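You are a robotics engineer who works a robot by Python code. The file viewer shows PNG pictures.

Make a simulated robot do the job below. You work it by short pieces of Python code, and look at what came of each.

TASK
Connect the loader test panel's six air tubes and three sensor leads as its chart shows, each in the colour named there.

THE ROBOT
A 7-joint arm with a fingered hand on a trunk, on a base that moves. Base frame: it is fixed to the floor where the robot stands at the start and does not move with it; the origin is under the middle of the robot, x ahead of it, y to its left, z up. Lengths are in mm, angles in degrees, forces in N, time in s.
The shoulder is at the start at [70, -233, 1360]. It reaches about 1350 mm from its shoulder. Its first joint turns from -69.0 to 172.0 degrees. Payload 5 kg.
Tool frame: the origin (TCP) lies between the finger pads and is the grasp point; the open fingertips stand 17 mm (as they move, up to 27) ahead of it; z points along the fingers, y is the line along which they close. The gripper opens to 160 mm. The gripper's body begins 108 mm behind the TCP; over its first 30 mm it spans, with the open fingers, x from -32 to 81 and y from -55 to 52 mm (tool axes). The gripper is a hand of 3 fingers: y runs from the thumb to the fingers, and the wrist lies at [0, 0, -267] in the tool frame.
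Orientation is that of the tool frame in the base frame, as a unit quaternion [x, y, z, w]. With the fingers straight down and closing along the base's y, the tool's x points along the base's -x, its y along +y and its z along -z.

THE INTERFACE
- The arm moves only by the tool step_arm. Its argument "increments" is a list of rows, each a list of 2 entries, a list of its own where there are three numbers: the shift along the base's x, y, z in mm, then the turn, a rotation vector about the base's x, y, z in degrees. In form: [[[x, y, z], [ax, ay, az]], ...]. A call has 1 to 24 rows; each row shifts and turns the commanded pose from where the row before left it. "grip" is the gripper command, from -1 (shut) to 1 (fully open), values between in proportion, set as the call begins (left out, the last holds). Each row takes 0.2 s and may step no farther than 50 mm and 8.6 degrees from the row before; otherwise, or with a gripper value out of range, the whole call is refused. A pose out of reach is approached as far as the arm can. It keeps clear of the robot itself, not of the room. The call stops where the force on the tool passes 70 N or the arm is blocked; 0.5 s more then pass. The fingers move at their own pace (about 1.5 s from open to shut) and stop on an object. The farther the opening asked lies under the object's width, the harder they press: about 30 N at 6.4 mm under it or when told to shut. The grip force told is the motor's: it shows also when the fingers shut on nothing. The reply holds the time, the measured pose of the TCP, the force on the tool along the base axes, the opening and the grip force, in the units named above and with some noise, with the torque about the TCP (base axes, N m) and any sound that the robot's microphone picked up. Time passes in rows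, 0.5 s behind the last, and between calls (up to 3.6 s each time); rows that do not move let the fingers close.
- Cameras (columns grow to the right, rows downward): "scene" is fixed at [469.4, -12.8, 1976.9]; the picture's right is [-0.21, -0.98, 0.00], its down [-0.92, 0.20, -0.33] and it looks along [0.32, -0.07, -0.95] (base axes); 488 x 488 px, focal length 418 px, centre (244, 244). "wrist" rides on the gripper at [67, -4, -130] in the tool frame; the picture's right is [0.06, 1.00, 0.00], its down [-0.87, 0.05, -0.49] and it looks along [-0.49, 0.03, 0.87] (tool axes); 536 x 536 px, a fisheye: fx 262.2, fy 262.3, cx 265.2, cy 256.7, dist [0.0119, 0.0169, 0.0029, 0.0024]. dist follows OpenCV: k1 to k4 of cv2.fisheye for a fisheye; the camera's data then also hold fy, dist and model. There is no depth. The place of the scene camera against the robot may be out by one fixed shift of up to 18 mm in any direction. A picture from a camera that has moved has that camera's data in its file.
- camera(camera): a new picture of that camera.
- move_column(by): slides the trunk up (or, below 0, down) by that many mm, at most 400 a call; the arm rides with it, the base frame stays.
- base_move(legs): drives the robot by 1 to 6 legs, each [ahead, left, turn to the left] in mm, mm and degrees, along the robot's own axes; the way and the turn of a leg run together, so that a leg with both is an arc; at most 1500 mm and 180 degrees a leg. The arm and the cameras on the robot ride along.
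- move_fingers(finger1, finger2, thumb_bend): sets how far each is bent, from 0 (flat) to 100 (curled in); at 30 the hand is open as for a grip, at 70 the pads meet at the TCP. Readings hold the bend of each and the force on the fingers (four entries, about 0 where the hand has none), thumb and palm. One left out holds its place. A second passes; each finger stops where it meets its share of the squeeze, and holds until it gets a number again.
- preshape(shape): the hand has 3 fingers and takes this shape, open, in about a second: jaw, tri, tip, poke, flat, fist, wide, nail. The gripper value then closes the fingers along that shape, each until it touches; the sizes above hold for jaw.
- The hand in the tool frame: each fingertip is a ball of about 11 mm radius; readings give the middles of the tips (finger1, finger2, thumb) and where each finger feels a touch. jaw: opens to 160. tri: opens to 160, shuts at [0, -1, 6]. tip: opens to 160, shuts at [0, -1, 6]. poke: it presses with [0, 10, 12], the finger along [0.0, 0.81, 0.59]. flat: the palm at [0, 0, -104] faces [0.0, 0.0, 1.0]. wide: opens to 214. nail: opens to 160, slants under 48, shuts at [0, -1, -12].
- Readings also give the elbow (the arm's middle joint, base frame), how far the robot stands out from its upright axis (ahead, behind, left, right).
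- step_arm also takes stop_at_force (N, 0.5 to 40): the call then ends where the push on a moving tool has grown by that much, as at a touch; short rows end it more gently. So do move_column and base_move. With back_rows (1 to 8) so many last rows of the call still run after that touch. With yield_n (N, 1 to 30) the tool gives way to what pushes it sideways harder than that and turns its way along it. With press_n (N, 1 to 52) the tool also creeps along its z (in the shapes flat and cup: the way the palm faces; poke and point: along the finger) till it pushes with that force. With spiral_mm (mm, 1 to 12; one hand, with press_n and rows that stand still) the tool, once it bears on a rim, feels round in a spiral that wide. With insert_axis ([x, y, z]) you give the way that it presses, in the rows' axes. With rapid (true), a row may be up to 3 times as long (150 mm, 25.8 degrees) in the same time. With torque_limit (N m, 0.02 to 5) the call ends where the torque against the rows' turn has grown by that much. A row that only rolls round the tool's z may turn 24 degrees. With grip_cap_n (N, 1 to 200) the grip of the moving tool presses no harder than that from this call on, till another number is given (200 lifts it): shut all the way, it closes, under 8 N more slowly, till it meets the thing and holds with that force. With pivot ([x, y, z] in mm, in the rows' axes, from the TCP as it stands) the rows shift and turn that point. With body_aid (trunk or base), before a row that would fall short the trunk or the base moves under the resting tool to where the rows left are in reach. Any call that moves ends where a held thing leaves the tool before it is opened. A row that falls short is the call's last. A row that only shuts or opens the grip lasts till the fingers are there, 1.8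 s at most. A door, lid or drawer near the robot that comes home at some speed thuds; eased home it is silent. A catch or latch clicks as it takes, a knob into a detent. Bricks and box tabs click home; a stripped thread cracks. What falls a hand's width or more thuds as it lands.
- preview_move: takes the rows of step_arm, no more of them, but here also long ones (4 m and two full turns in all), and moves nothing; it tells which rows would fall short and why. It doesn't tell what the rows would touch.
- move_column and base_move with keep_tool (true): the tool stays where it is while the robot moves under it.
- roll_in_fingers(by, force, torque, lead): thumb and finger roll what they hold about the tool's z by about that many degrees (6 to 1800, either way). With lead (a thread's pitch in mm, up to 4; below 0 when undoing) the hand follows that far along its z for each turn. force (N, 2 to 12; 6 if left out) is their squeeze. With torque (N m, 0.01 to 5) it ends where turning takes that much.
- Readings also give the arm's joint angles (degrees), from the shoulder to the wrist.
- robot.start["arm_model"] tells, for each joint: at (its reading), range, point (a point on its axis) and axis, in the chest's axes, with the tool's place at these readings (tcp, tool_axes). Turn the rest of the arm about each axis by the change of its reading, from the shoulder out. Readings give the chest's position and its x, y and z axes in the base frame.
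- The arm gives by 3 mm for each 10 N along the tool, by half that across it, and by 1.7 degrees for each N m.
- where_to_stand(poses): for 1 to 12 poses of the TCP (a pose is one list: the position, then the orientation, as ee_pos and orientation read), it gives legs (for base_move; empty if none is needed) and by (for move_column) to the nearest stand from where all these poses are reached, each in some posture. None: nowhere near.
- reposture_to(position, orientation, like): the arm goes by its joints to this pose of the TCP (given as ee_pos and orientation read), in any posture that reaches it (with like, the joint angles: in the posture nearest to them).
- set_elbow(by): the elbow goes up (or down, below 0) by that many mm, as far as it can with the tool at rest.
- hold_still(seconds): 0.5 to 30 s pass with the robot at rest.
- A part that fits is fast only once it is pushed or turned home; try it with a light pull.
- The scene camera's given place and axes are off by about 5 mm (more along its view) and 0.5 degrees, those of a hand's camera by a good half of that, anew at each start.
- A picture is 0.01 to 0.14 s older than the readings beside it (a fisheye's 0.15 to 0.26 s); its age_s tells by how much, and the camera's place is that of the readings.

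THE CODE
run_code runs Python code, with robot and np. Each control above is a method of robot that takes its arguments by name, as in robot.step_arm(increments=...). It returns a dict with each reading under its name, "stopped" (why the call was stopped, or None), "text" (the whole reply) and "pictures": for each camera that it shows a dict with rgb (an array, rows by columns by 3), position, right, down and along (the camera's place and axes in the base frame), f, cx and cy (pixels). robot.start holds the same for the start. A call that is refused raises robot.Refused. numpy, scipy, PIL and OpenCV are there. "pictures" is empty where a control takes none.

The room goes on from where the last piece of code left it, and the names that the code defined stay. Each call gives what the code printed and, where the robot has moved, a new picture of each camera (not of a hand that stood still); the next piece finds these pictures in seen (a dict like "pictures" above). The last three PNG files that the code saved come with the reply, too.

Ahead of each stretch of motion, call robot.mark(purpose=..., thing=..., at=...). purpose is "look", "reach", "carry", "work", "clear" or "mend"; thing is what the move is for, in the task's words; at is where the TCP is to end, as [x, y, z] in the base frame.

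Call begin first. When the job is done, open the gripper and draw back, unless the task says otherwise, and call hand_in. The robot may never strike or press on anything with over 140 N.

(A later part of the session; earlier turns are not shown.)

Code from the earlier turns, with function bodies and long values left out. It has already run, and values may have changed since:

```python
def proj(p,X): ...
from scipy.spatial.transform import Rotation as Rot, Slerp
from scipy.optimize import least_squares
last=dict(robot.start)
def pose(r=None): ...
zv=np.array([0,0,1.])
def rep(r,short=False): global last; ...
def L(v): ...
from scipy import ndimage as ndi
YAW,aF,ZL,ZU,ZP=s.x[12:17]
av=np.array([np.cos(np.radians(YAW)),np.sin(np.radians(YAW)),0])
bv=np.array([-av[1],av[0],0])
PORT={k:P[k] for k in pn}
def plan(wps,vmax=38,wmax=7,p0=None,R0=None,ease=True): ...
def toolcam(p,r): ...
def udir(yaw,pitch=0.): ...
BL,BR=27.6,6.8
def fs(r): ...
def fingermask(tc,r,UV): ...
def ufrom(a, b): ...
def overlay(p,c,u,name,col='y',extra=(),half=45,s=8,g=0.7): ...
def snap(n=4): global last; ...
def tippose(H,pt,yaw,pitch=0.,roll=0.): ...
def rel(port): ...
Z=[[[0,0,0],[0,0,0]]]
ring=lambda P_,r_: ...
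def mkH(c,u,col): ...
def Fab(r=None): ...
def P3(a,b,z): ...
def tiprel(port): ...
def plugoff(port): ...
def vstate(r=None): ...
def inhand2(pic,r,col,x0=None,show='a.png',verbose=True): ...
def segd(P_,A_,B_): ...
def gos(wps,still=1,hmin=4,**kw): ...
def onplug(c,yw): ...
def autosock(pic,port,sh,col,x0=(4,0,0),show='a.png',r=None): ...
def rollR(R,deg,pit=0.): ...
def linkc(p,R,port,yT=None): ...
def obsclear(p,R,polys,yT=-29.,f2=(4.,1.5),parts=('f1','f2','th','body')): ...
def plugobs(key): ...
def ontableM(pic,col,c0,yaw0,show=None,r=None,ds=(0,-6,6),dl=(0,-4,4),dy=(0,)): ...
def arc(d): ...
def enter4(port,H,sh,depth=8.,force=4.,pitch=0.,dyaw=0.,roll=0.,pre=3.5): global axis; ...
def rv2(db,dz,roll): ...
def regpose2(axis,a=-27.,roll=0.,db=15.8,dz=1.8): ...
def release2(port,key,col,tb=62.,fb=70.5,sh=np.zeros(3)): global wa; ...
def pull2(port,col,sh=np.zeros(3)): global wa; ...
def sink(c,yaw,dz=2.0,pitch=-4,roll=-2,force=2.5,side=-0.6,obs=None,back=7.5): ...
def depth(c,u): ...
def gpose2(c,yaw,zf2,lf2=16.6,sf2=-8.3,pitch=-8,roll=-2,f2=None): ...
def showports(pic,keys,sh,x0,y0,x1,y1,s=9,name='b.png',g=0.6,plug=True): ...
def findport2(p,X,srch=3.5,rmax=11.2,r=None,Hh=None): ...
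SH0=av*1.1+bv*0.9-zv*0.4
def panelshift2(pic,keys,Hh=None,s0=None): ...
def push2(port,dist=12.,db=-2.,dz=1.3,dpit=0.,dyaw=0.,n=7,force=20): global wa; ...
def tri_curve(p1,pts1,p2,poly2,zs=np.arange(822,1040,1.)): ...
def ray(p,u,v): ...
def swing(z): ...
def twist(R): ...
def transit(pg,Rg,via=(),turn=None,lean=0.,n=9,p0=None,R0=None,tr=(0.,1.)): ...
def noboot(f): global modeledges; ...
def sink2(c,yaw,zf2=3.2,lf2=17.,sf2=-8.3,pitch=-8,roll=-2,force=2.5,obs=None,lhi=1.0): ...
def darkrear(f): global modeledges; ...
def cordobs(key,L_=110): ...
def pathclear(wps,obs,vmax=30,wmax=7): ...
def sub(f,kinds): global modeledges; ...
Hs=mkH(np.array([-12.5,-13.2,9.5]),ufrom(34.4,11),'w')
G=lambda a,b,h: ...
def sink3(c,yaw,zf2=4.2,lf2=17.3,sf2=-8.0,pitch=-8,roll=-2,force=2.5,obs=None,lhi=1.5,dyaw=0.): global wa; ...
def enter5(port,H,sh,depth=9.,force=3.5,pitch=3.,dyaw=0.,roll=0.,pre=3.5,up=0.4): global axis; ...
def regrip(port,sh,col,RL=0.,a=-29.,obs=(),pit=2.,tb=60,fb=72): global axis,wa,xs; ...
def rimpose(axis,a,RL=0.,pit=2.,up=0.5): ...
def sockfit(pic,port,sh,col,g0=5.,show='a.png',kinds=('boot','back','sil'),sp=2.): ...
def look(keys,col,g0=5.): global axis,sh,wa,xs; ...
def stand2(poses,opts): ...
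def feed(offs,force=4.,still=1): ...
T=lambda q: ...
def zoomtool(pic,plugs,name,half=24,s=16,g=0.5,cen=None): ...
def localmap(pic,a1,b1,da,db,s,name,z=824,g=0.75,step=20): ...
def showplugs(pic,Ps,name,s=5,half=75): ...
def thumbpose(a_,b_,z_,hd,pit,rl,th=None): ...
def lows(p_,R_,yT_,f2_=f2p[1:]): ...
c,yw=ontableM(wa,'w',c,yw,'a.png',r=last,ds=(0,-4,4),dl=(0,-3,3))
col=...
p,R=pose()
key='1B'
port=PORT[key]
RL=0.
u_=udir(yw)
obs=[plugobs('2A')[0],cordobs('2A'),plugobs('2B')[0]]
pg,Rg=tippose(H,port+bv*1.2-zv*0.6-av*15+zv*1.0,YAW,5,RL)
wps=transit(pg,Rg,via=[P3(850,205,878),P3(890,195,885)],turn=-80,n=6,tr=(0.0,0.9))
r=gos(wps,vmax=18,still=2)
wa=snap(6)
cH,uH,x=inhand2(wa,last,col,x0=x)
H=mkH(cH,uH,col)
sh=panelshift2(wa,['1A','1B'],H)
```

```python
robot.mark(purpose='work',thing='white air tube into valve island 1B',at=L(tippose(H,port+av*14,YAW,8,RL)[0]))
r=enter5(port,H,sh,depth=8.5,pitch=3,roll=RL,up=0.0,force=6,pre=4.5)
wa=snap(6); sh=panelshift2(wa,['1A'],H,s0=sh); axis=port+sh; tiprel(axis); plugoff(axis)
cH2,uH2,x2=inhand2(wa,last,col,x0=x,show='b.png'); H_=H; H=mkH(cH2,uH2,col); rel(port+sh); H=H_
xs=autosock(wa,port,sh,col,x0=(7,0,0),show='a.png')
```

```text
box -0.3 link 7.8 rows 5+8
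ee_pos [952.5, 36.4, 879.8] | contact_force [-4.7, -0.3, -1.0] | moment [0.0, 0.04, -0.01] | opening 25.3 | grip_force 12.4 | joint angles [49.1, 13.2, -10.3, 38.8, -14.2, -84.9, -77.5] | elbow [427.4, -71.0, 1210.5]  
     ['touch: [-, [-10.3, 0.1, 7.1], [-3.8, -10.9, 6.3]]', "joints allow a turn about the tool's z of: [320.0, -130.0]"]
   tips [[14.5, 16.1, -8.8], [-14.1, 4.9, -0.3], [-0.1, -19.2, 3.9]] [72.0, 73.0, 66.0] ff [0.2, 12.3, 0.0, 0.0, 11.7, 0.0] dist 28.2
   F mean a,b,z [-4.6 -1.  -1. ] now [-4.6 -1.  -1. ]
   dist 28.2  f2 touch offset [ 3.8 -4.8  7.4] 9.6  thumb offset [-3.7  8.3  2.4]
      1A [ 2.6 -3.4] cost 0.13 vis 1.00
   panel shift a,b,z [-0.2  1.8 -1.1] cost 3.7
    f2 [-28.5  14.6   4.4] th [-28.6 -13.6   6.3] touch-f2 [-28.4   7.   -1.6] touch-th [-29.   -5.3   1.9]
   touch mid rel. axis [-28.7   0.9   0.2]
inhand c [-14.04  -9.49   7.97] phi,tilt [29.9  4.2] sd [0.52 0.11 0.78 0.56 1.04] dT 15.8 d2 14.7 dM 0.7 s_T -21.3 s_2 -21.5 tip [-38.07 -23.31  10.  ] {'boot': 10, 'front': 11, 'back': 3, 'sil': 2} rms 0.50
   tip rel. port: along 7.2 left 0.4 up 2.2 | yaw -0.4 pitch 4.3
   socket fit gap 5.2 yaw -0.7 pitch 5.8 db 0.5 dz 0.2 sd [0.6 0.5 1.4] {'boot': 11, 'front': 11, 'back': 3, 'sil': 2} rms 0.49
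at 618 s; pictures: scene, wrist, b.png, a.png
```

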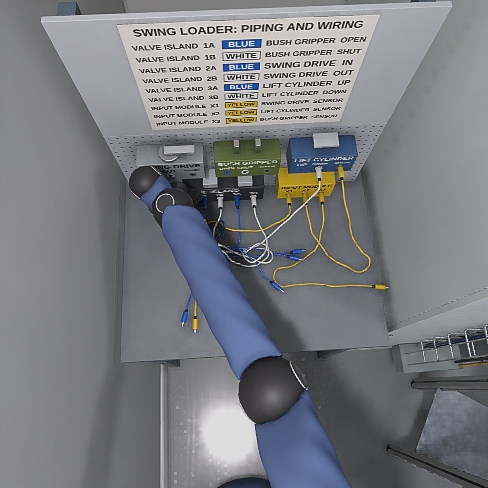

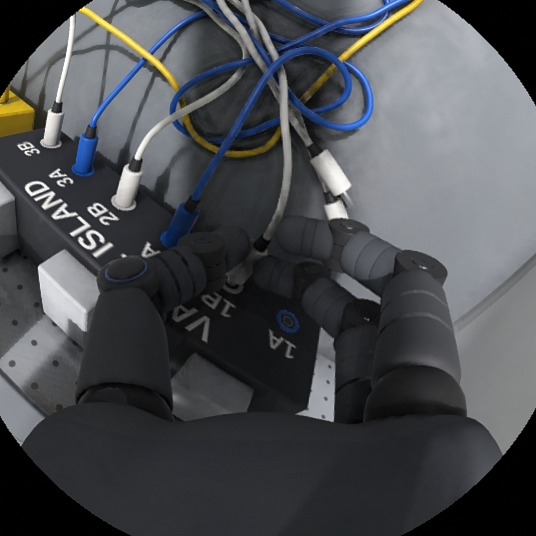

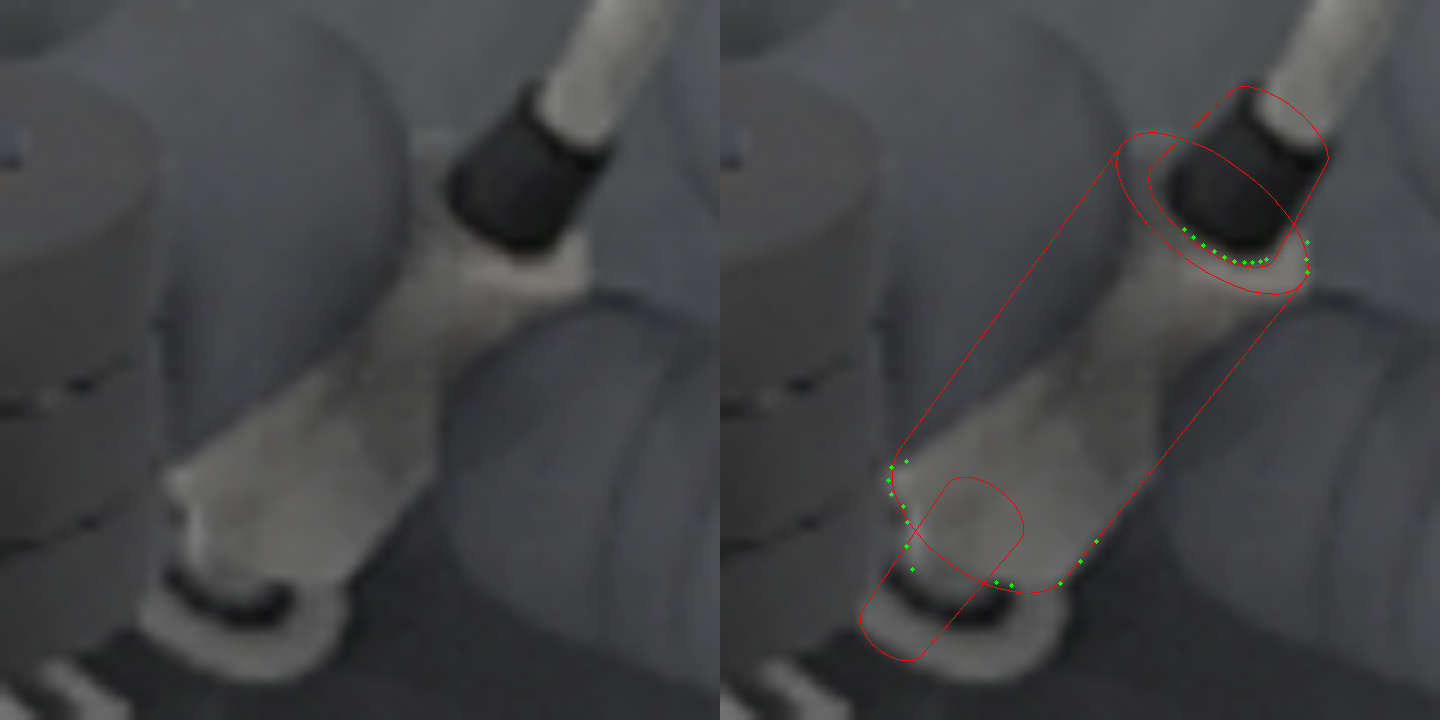

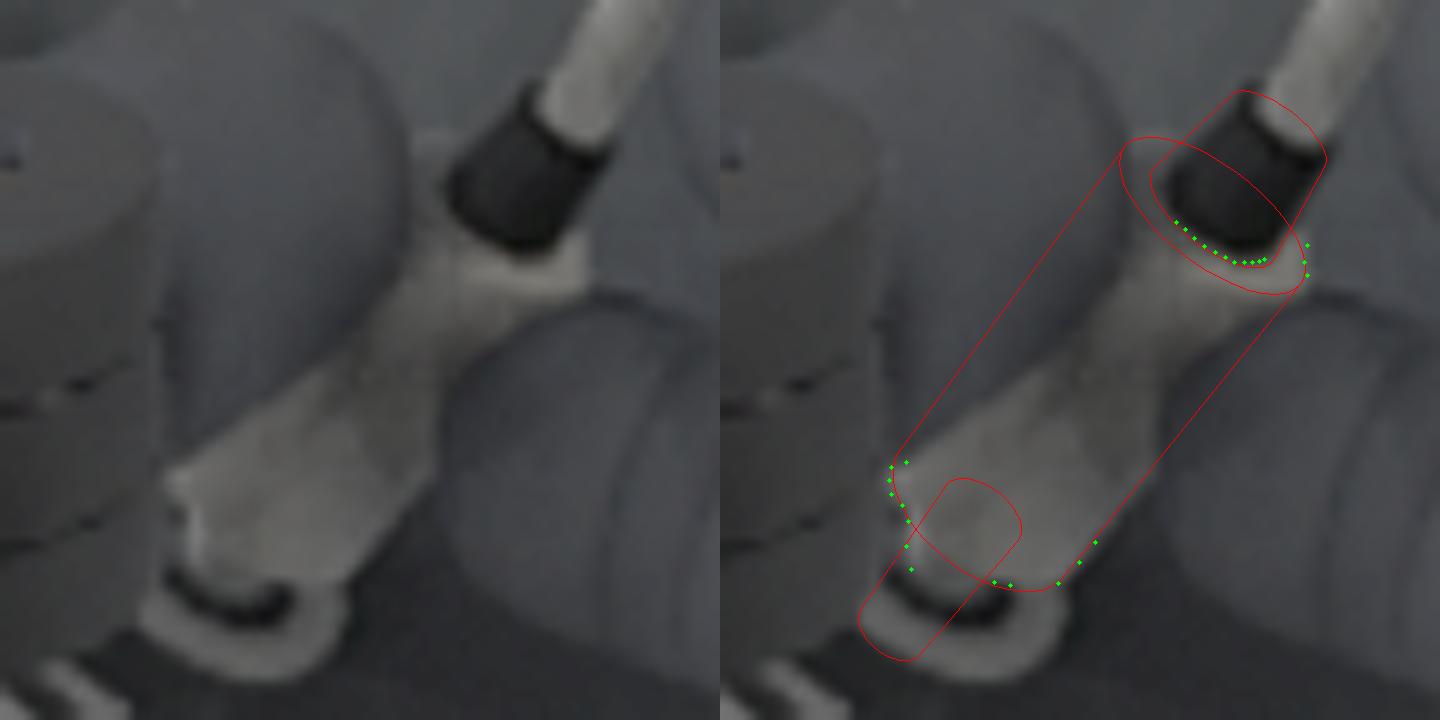

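```python
r=feed([(0,-0.1,-0.1,2.5),(0,-0.3,-0.3,5),(0,-0.4,-0.4,7.5),(0,-0.4,-0.4,10)],force=6,still=1)
r=rep(robot.move_fingers(thumb_bend=65.5,finger2=80)); fs(r); Fab(r); vstate()
o=look(['1A'],col,g0=6.)
```

```text
hand clear {'f1': 50.8, 'f2': 16.4, 'th': 12.5, 'body': 28.1}
   link 18.4
ee_pos [953.8, 35.7, 878.0] | contact_force [-3.7, 0.9, 0.2] | moment [0.0, 0.02, -0.07] | opening 24.7 | grip_force 11.9 | joint angles [43.0, 15.8, -16.4, 49.9, -11.1, -81.4, -73.4] | elbow [403.3, -109.0, 1170.1]  
     ['touch: [-, [-9.7, 1.3, 8.6], [-3.8, -10.5, 6.0]]', "joints allow a turn about the tool's z of: [360.0, -210.0]"]
   tips [[14.5, 16.1, -8.8], [-14.8, 6.0, 0.2], [0.2, -18.4, 2.5]] [72.0, 73.0, 66.0] ff [0.1, 12.1, 0.0, 0.0, 11.0, 0.0] dist 28.7
   F mean a,b,z [-3.8  0.3  0.2] now [-3.8  0.3  0.2]
   dist 28.7  f2 touch offset [ 5.1 -4.7  8.4] 10.9  thumb offset [-4.   7.9  3.5]
ee_pos [954.0, 36.2, 877.0] | contact_force [2.7, 2.6, -1.7] | moment [0.08, 0.04, 0.1] | opening 30.3 | grip_force 13.8 | joint angles [43.0, 15.8, -16.3, 50.0, -11.2, -81.2, -73.5] | elbow [398.4, -106.0, 1172.2]  
     ['mean force: [-1.58, 4.12, -1.99]', 'touch: [-, [-8.5, -2.7, 9.2], [-3.2, -15.4, 5.8]]']
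   tips [[14.5, 16.1, -8.8], [-15.2, 0.8, -1.9], [0.1, -23.9, 5.2]] [72.0, 75.0, 64.0] ff [0.1, 15.0, 0.1, 0.0, 12.6, 0.0] dist 29.9
   F mean a,b,z [-2.2  3.8 -2. ] now [ 2.3  3.  -1.7]
   dist 29.9  f2 touch offset [ 6.7 -3.5 11.1] 13.4  thumb offset [-3.3  8.5  0.6]
      1A [-1.6  1.8] cost 0.13 vis 0.70
   panel shift a,b,z [ 2.1 -0.1  0.4] cost 1.5
    f2 [-24.2  13.4   6.7] th [-24.4 -16.5   5.8] touch-f2 [-24.9   4.8  -3.5] touch-th [-25.   -7.8   3. ]
   touch mid rel. axis [-25.   -1.5  -0.3]
   sockfit gap 4.0 yaw 6.9 pitch -0.5 db -0.0 dz 0.0 sd [3.8 1.1 6. ] {'boot': 6, 'front': 0, 'back': 0, 'sil': 0} rms 0.06
   rear [-31.4  -4.    0.3] link 12.6
at 621 s; pictures: scene, wrist, a.png
```

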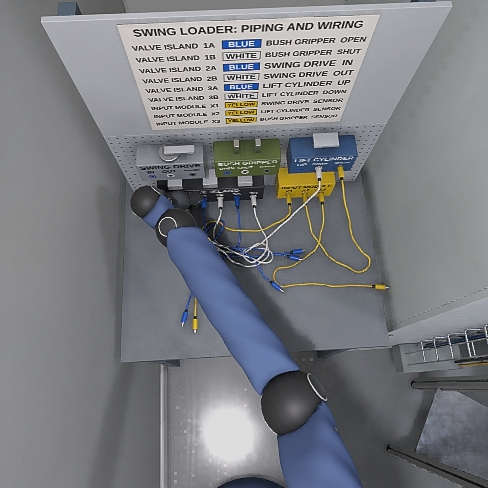

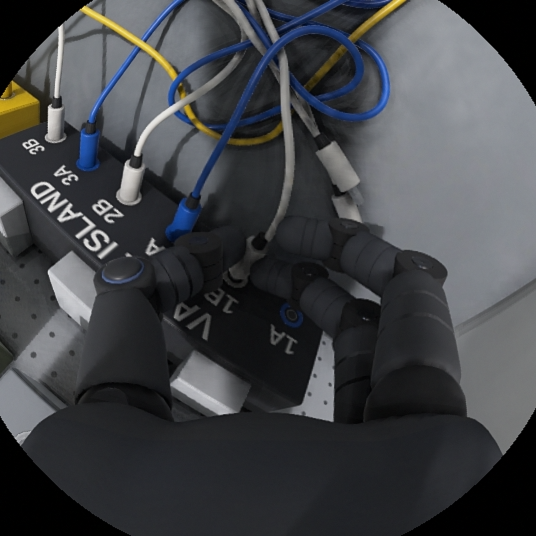

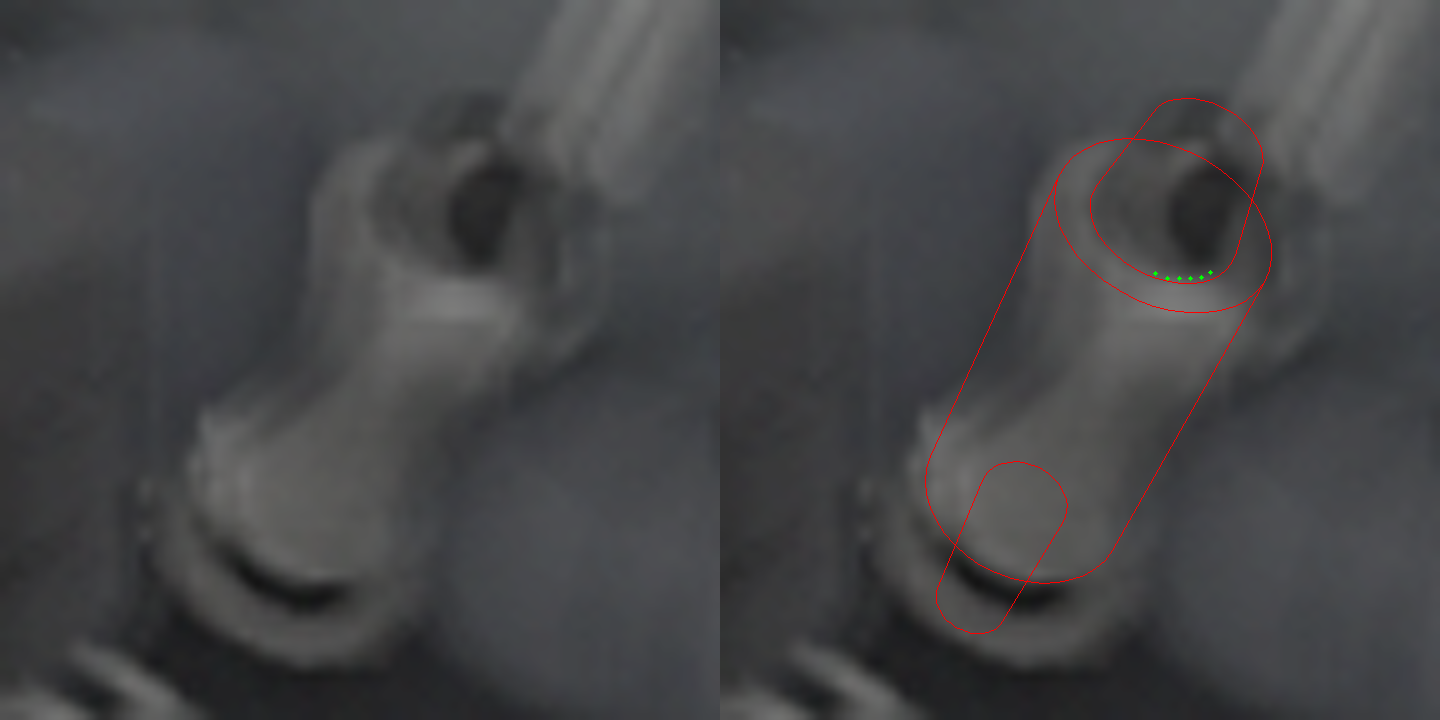

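```python
r=rep(robot.hold_still(seconds=0.6)); fs(r); Fab(r); vstate()
o=look(['1A'],col,g0=5.)
```

```text
ee_pos [954.0, 35.8, 877.9] | contact_force [3.3, -0.7, -0.3] | moment [0.01, -0.03, 0.06] | opening 24.6 | grip_force 20.2 | joint angles [43.1, 15.8, -16.5, 49.9, -11.1, -81.2, -73.4] | elbow [400.9, -107.7, 1171.7]  
     ['mean force: [2.72, -0.22, -0.82]', 'touch: [-, [-9.9, 1.3, 6.4], [-3.8, -9.3, 5.4]]']
   tips [[14.5, 16.1, -8.8], [-15.4, 5.1, -0.2], [0.3, -17.8, 2.6]] [71.0, 73.0, 65.0] ff [0.1, 21.6, 0.0, 0.0, 18.6, 0.0] dist 27.9
   F mean a,b,z [ 2.7  0.2 -0.8] now [ 3.4 -0.2 -0.3]
   dist 27.9  f2 touch offset [ 5.5 -3.8  6.6] 9.4  thumb offset [-4.1  8.5  2.8]
      1A [-0.3 -0.8] cost 0.16 vis 0.95
   panel shift a,b,z [ 0.9  0.5 -0.9] cost 0.2
    f2 [-25.3  14.9   4.5] th [-28.  -12.8   7. ] touch-f2 [-26.3   7.5  -1.2] touch-th [-27.2  -4.2   2.2]
   touch mid rel. axis [-26.7   1.7   0.5]
   sockfit gap 13.8 yaw -2.3 pitch -8.5 db -0.0 dz 0.0 sd [2.5 0.5 2.7] {'boot': 11, 'front': 0, 'back': 3, 'sil': 0} rms 0.50
   rear [-40.9   1.7   6.4] link 15.6
at 622 s; pictures: scene, wrist, a.png
```

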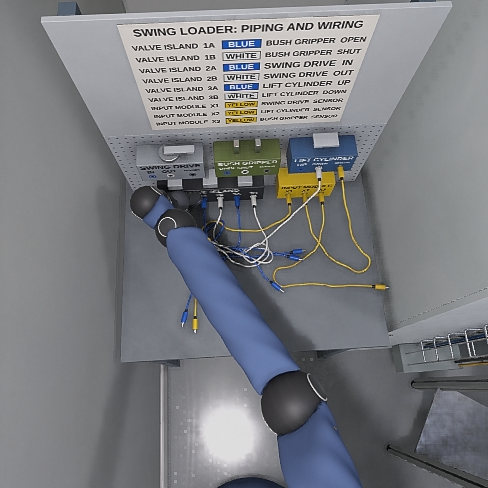

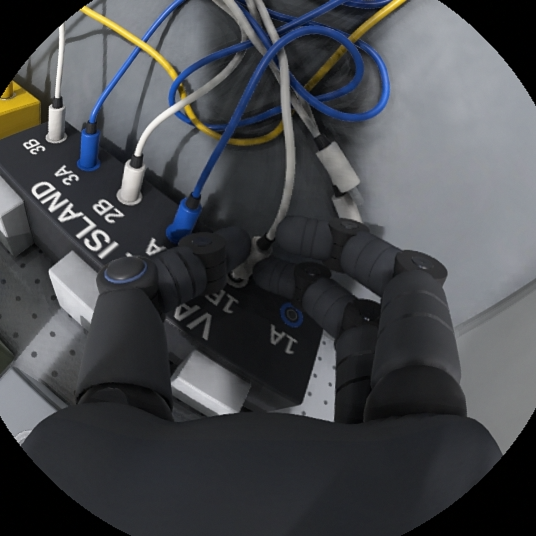

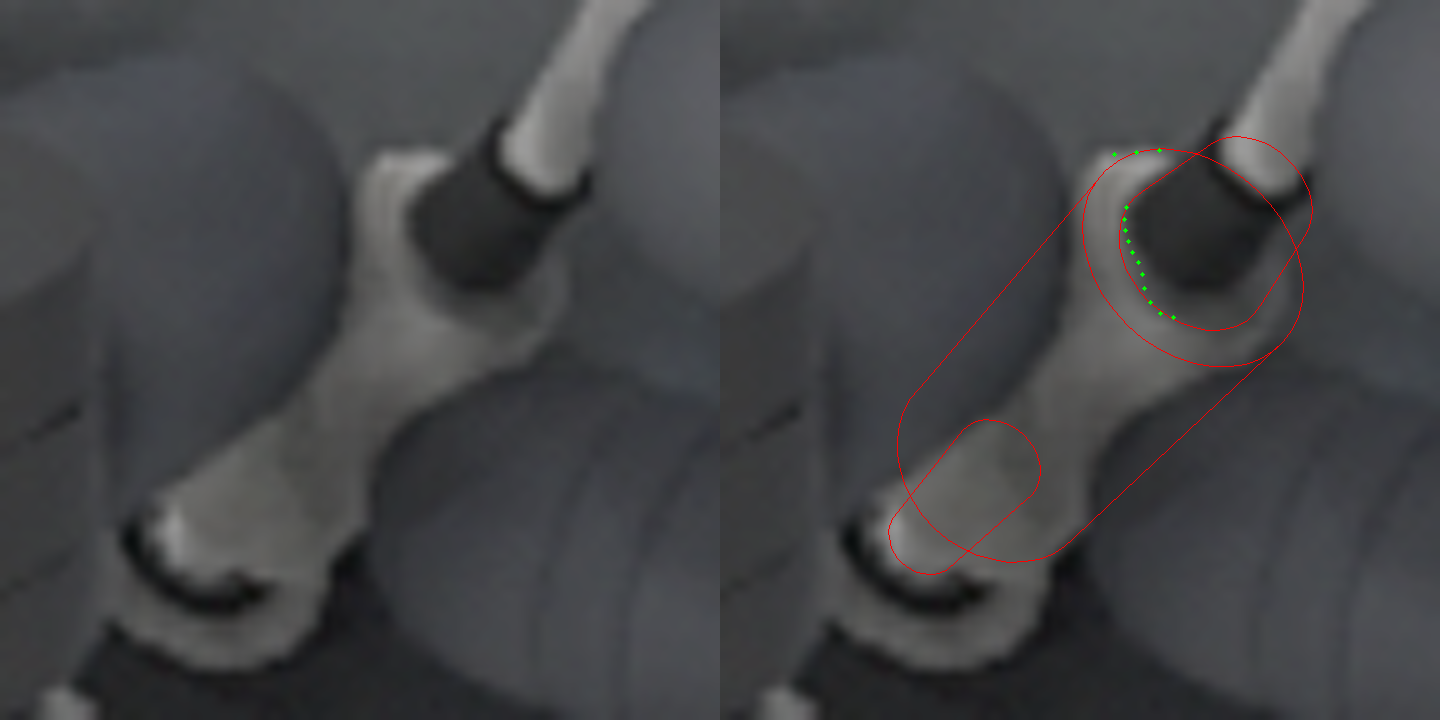

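```python
rows=[[L(av*1.8-bv*0.9-zv*0.3),[0,0,0]]]+[[L((av*11-bv*1.2+zv*0.2)/6),[0,0,0]]]*6+Z*2
r=rep(robot.step_arm(increments=rows,stop_at_force=20)); fs(r); F=Fab(r); vstate()
wa=snap(3); tiprel(axis); plugoff(axis); overlay(wa,port+sh-av*(BL/2),av,'a.png',col,extra=[ring(port+sh,9.6)],half=40,s=9,g=0.55)
```

```text
ee_pos [963.4, 36.2, 872.3] | contact_force [4.1, 3.8, -1.5] | moment [0.05, 0.01, 0.14] | opening 31.7 | grip_force 14.0 | joint angles [44.5, 15.6, -17.0, 47.0, -11.1, -79.6, -73.6] | elbow [410.5, -101.8, 1178.4] | STOP stopped in row 9: the held thing left the tool; the commanded pose is now the measured one
     ['mean force: [-7.99, 9.45, -2.99]', 'touch: [-, [-9.9, -6.8, 5.1], [-4.0, -17.1, 3.7]]', "joints allow a turn about the tool's z of: [360.0, -210.0]", 'stopped in row 9: the held thing left the tool; the commanded pose is now the measured one']
   tips [[15.3, 17.1, -8.8], [-14.9, -0.1, -3.3], [0.4, -24.9, 4.9]] [71.0, 75.0, 64.0] ff [0.0, 16.1, 0.0, 0.0, 11.9, 0.0] dist 30.3
   F mean a,b,z [-9.3  8.2 -3. ] now [ 3.5  4.4 -1.5]
   dist 30.3  f2 touch offset [ 5.  -6.7  8.4] 11.9  thumb offset [-4.4  7.8 -1.2]
    f2 [-16.1  13.8   6.4] th [-15.9 -16.4   4.5] touch-f2 [-14.8   3.9   0. ] touch-th [-15.9  -7.4   3.8]
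   touch mid rel. axis [-15.4  -1.7   1.9]
at 624 s; pictures: scene, wrist, a.png
```

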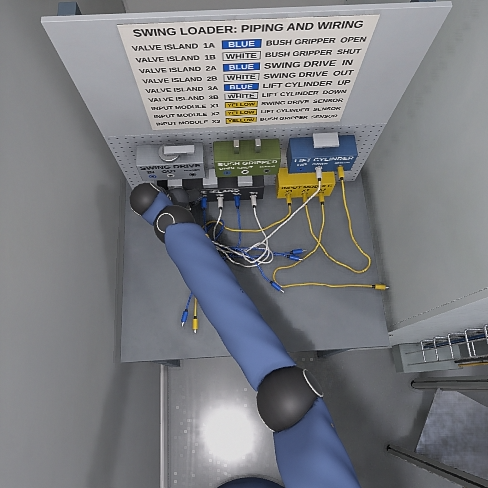

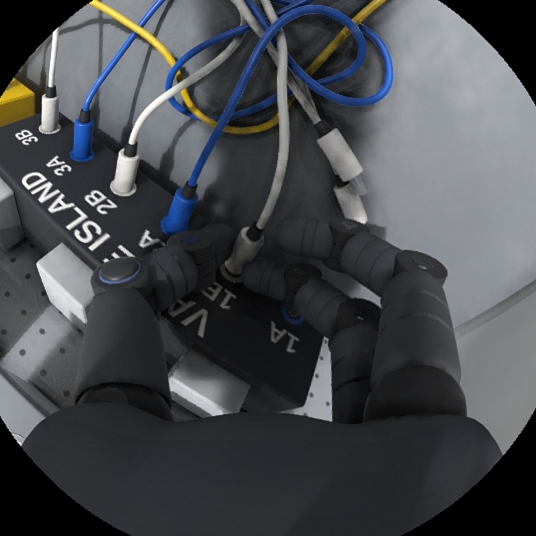

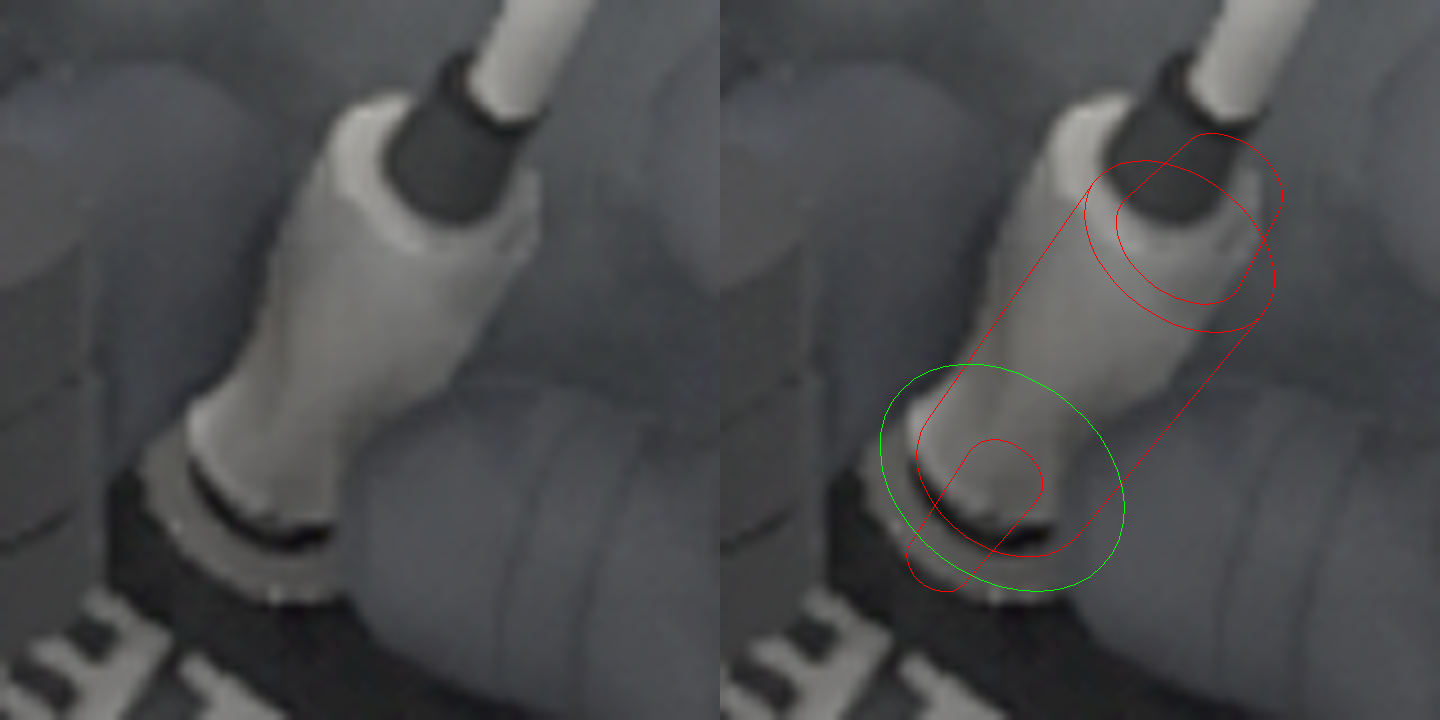

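```python
robot.mark(purpose='mend',thing='grip on the white plug in 1B',at=L(pose()[0]-av*13+bv*2))
r=rep(robot.move_fingers(thumb_bend=59.5,finger2=72.5)); fs(r); Fab(r)
wa=snap(5); sh=panelshift2(wa,['1A'],s0=SH0); axis=port+sh; tiprel(axis)
xs,rear=sockfit(wa,port,sh,col,4.,kinds=('boot','back','sil'),sp=4); w_=rear-axis; print(np.round([w_@av,w_@bv,w_[2]],1))
pg,Rg=regpose2(axis+zv*1.2-bv*0.5,-(xs[0]+25),0); p,R=pose(); print(np.round([(pg-p)@av,(pg-p)@bv,(pg-p)[2]],1),Rot.from_matrix(Rg@R.T).as_rotvec(degrees=True).round(1))
```

```text
ee_pos [960.4, 36.7, 875.1] | contact_force [0.0, 0.3, -0.2] | moment [0.01, -0.04, 0.0] | opening 39.5 | grip_force 0.2 | joint angles [44.4, 15.6, -17.1, 47.2, -11.0, -79.9, -73.4] | elbow [407.6, -102.0, 1176.6]  
     ['mean force: [0.06, 0.37, 0.12]']
   tips [[15.3, 17.1, -8.8], [-15.7, 5.9, 4.1], [-0.1, -34.1, 5.8]] [71.0, 72.0, 59.0] ff [0.0, 0.0, 0.0, 0.0, 0.1, 0.0] dist 43.0
   F mean a,b,z [0.  0.4 0.1] now [-0.   0.3 -0.2]
no ports
    f2 [-17.6  18.   -2.5] th [-13.2 -23.7   6.8]
   sockfit gap 10.2 yaw 2.0 pitch -1.6 db 0.5 dz 0.1 sd [1.3 0.4 1.9] {'boot': 14, 'front': 0, 'back': 2, 'sil': 25} rms 0.31
[-37.8  -0.8   1.2]
[-17.8   2.3  -5.3] [0.2 0.9 5.5]
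at 626 s; pictures: scene, wrist, a.png
```

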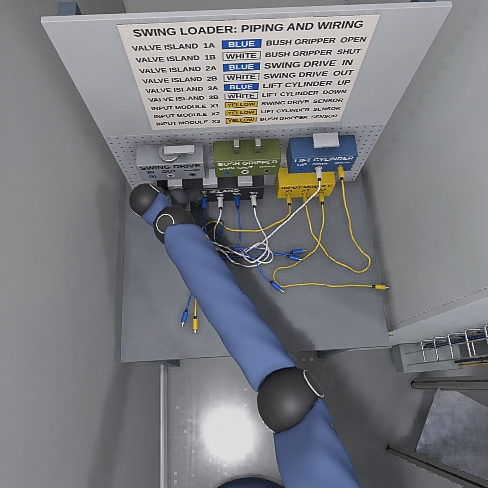

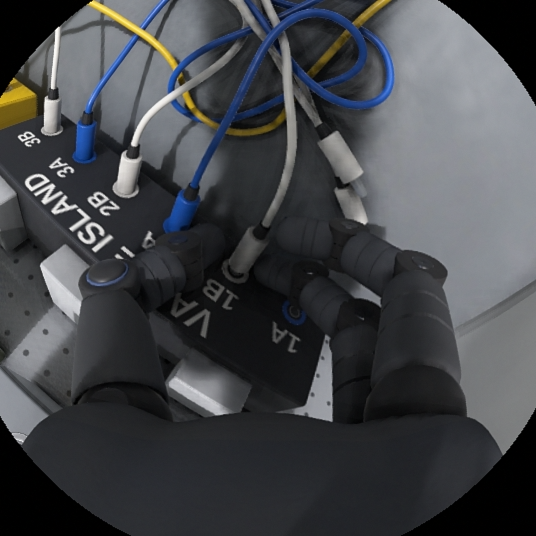

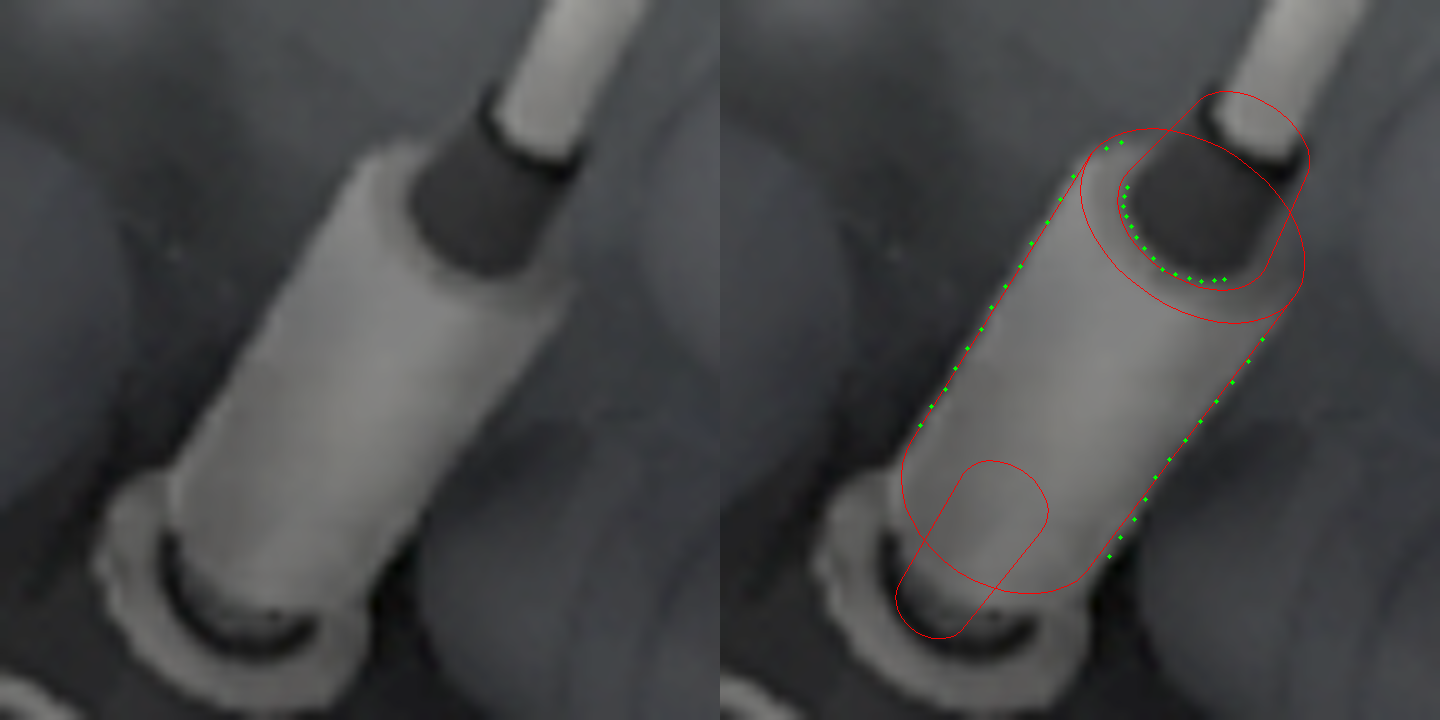

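```python
wa=snap(12)
def ringfit(pic,X0,angs,r0=9.6,show=None):
    """outer edge of the coloured ring (brighter than the face) over the given angles; returns the shift in b,z"""
    G=pic['rgb'].astype(float).max(2); d=np.zeros(2); tc=toolcam(pic,last)
    for it in range(3):
        M=[]
        for t in np.radians(angs):
            e=bv*np.cos(t)+zv*np.sin(t); rr=np.arange(r0-2.0,r0+2.6,0.1); UV=proj(pic,X0+bv*d[0]+zv*d[1]+rr[:,None]*e)
            if fingermask(tc,last,UV).min()<1.0: continue
            pr=ndi.map_coordinates(G,[UV[:,1],UV[:,0]],order=1); hi,lo=pr[:8].mean(),pr[-8:].mean()
            if abs(hi-lo)<8: continue
            q=(pr-lo)/(hi-lo); k=np.where((q[:-1]>=0.5)&(q[1:]<0.5))[0]
            if len(k): M.append((np.cos(t),np.sin(t),rr[k[0]]+0.05-r0-0.15))
        if len(M)<4: print('ring: too few'); return None
        M=np.array(M); s=least_squares(lambda x:np.r_[(M[:,:2]@x-M[:,2])/0.2,(x+d)/2.],np.zeros(2),loss='soft_l1'); d=d+s.x
    print('   ring shift b,z',d.round(2),'n',len(M),'rms %.2f'%np.sqrt(np.mean((M[:,:2]@s.x-M[:,2])**2))); return d
def ringshift(pic,port,s0=None,angs=np.arange(0,200,10)):
    s0=SH0 if s0 is None else s0; d=ringfit(pic,port+s0,angs)
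    if d is None: return s0
    uv=proj(pic,port+s0+bv*d[0]+zv*d[1]); s=least_squares(lambda s:np.r_[(proj(pic,port+s)-uv)/0.25,(s-s0)/1.0],s0).x
    print('   panel shift a,b,z',np.array([s@av,s@bv,s[2]]).round(1)); return s
sh=ringshift(wa,port); axis=port+sh; tiprel(axis)
xs,rear=sockfit(wa,port,sh,col,6.,kinds=('boot','back','sil'),sp=8,show='a.png'); w_=rear-axis; print(np.round([w_@av,w_@bv,w_[2]],1))
overlay(wa,axis+av*2-udir(YAW+1,5)*(6.3+2+BL/2),udir(YAW+1,5),'b.png',col,extra=[ring(axis,9.6),ring(axis,6)],half=36,s=10,g=0.6)
```

```text
ring shift b,z [ 1.   -0.75] n 20 rms 0.16
   panel shift a,b,z [ 0.7  1.9 -0.8]
    f2 [-17.2  17.1  -2.1] th [-12.9 -24.7   7.2]
   sockfit gap 10.3 yaw 2.3 pitch -2.7 db -0.2 dz 0.1 sd [1.4 0.3 1.9] {'boot': 14, 'front': 0, 'back': 2, 'sil': 25} rms 0.30
[-37.8  -1.8   2. ]
at 626 s; pictures: a.png, b.png
```

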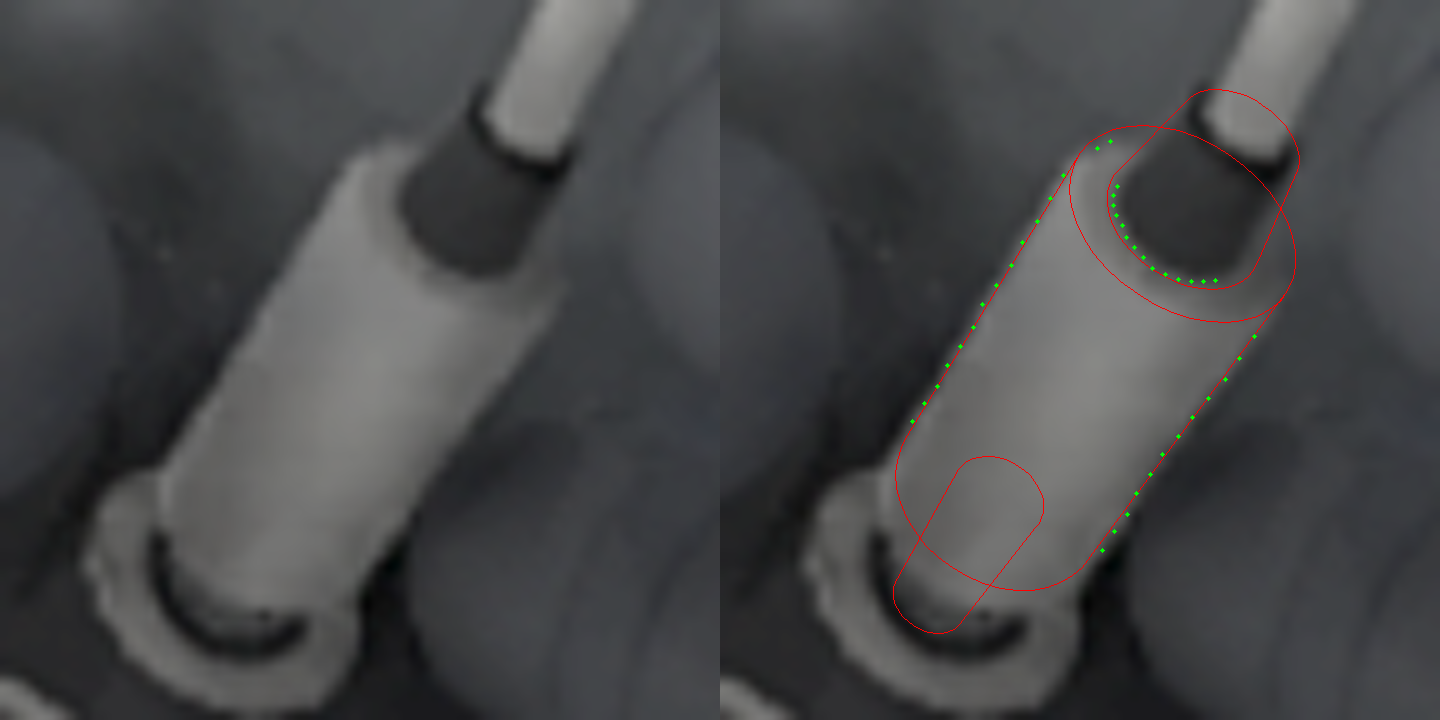

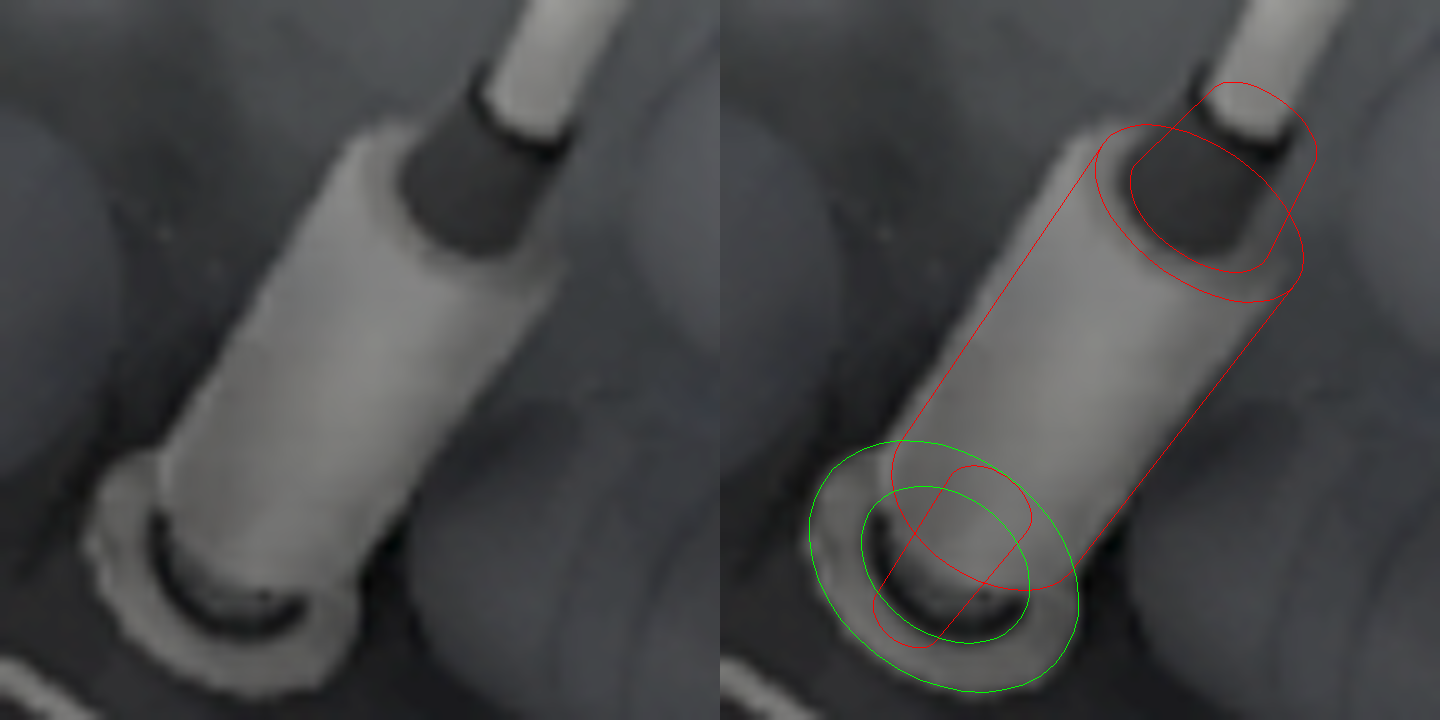

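```python
pg,Rg=regpose2(axis-zv*1.2-bv*1.6,-31.0,0)
rows,X,Q=plan([(pg,Rg)],vmax=4.5,wmax=3,ease=False)
yT=last['fingertips'][2][1]; f2n=tuple(last['fingertips'][1][1:]); print([obsclear(x_,q.as_matrix(),obs[:2],yT,f2n) for x_,q in zip(X,Q)])
r=rep(robot.step_arm(increments=rows+Z,stop_at_force=4)); fs(r); tiprel(axis)
assert not r['stopped']
r=rep(robot.move_fingers(thumb_bend=62,finger2=77)); fs(r); Fab(r); tiprel(axis)
r=rep(robot.move_fingers(thumb_bend=65.5,finger2=80)); fs(r); F=Fab(r); vstate(); tiprel(axis)
wa=snap(3); sh=ringshift(wa,port); axis=port+sh; tiprel(axis); plugoff(axis)
overlay(wa,axis-av*(6.3+BL/2),av,'b.png',col,extra=[ring(axis,9.6)],half=36,s=10,g=0.6)
```

```text
[[7.7, 21.1], [8.4, 19.4], [8.6, 18.0], [8.9, 17.0], [9.3, 16.1]]
ee_pos [948.7, 42.9, 867.2] | contact_force [0.5, -0.5, -1.6] | moment [0.0, 0.03, 0.0] | opening 39.6 | grip_force 0.5 | joint angles [42.2, 15.8, -15.6, 50.4, -14.5, -79.8, -75.7] | elbow [396.6, -108.7, 1167.0]  
     ['touch: [-, -, [-5.8, -25.1, 3.0]]', "joints allow a turn about the tool's z of: [360.0, -210.0]"]
   tips [[15.3, 17.1, -8.8], [-15.7, 5.9, 4.1], [-0.1, -34.1, 5.8]] [71.0, 72.0, 59.0] ff [0.0, 0.1, 0.1, 0.0, 0.4, 0.0] dist 43.0
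    f2 [-32.   21.5  -9.2] th [-23.6 -19.7  -0.1] touch-th [-24.5  -8.7   0.4]
ee_pos [948.4, 44.0, 865.7] | contact_force [-1.2, 0.7, 1.0] | moment [0.03, 0.05, -0.03] | opening 36.1 | grip_force 9.6 | joint angles [42.2, 15.7, -15.4, 50.3, -14.5, -79.8, -75.8] | elbow [395.8, -104.9, 1163.9]  
     ['mean force: [0.37, -1.48, -0.05]', 'touch: [-, [-10.6, -14.0, -6.7], [-6.3, -24.8, -1.5]]']
   tips [[15.3, 17.1, -8.8], [-14.9, -7.9, -7.1], [-0.1, -31.4, 3.4]] [71.0, 79.0, 59.0] ff [0.0, 9.0, 0.1, 0.0, 9.6, 0.0] dist 29.7
   F mean a,b,z [ 0.6 -1.4 -0. ] now [-1.3  0.5  1. ]
    f2 [-29.5  13.1   4.1] th [-26.2 -16.   -0.3] touch-f2 [-29.7   5.7   5. ] touch-th [-26.1  -6.3   3.1]
ee_pos [948.1, 43.7, 866.0] | contact_force [-2.1, 4.2, 0.3] | moment [-0.02, 0.05, 0.01] | opening 41.6 | grip_force 2.8 | joint angles [42.2, 15.7, -15.5, 50.3, -14.5, -79.8, -75.8] | elbow [395.8, -104.9, 1163.9]  
     ['mean force: [-1.16, 1.72, 0.07]', 'touch: [-, [-9.9, -15.7, -4.2], [-5.7, -27.6, -3.2]]']
   tips [[15.3, 17.1, -8.8], [-14.3, -8.7, -9.8], [0.2, -36.5, 0.1]] [71.0, 80.0, 43.0] ff [0.0, 5.7, 0.1, 0.0, 1.1, 0.1] dist 32.9
   F mean a,b,z [-1.4  1.5  0.1] now [-2.7  3.8  0.3]
   dist 32.9  f2 touch offset [ 4.4 -7.   5.6] 10.0  thumb offset [-5.9  8.9 -3.3]
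    f2 [-30.7  12.4   7.1] th [-25.1 -20.    4.8] touch-f2 [-28.9   3.2   3.5] touch-th [-25.9  -8.9   5.9]
   ring shift b,z [ 0.99 -1.78] n 20 rms 0.12
   panel shift a,b,z [ 0.2  1.8 -1.5]
    f2 [-32.2  12.4   7.4] th [-26.5 -19.9   5.1] touch-f2 [-30.4   3.2   3.8] touch-th [-27.3  -8.8   6.2]
   touch mid rel. axis [-28.9  -2.8   5. ]
at 629 s; pictures: scene, wrist, b.png
```

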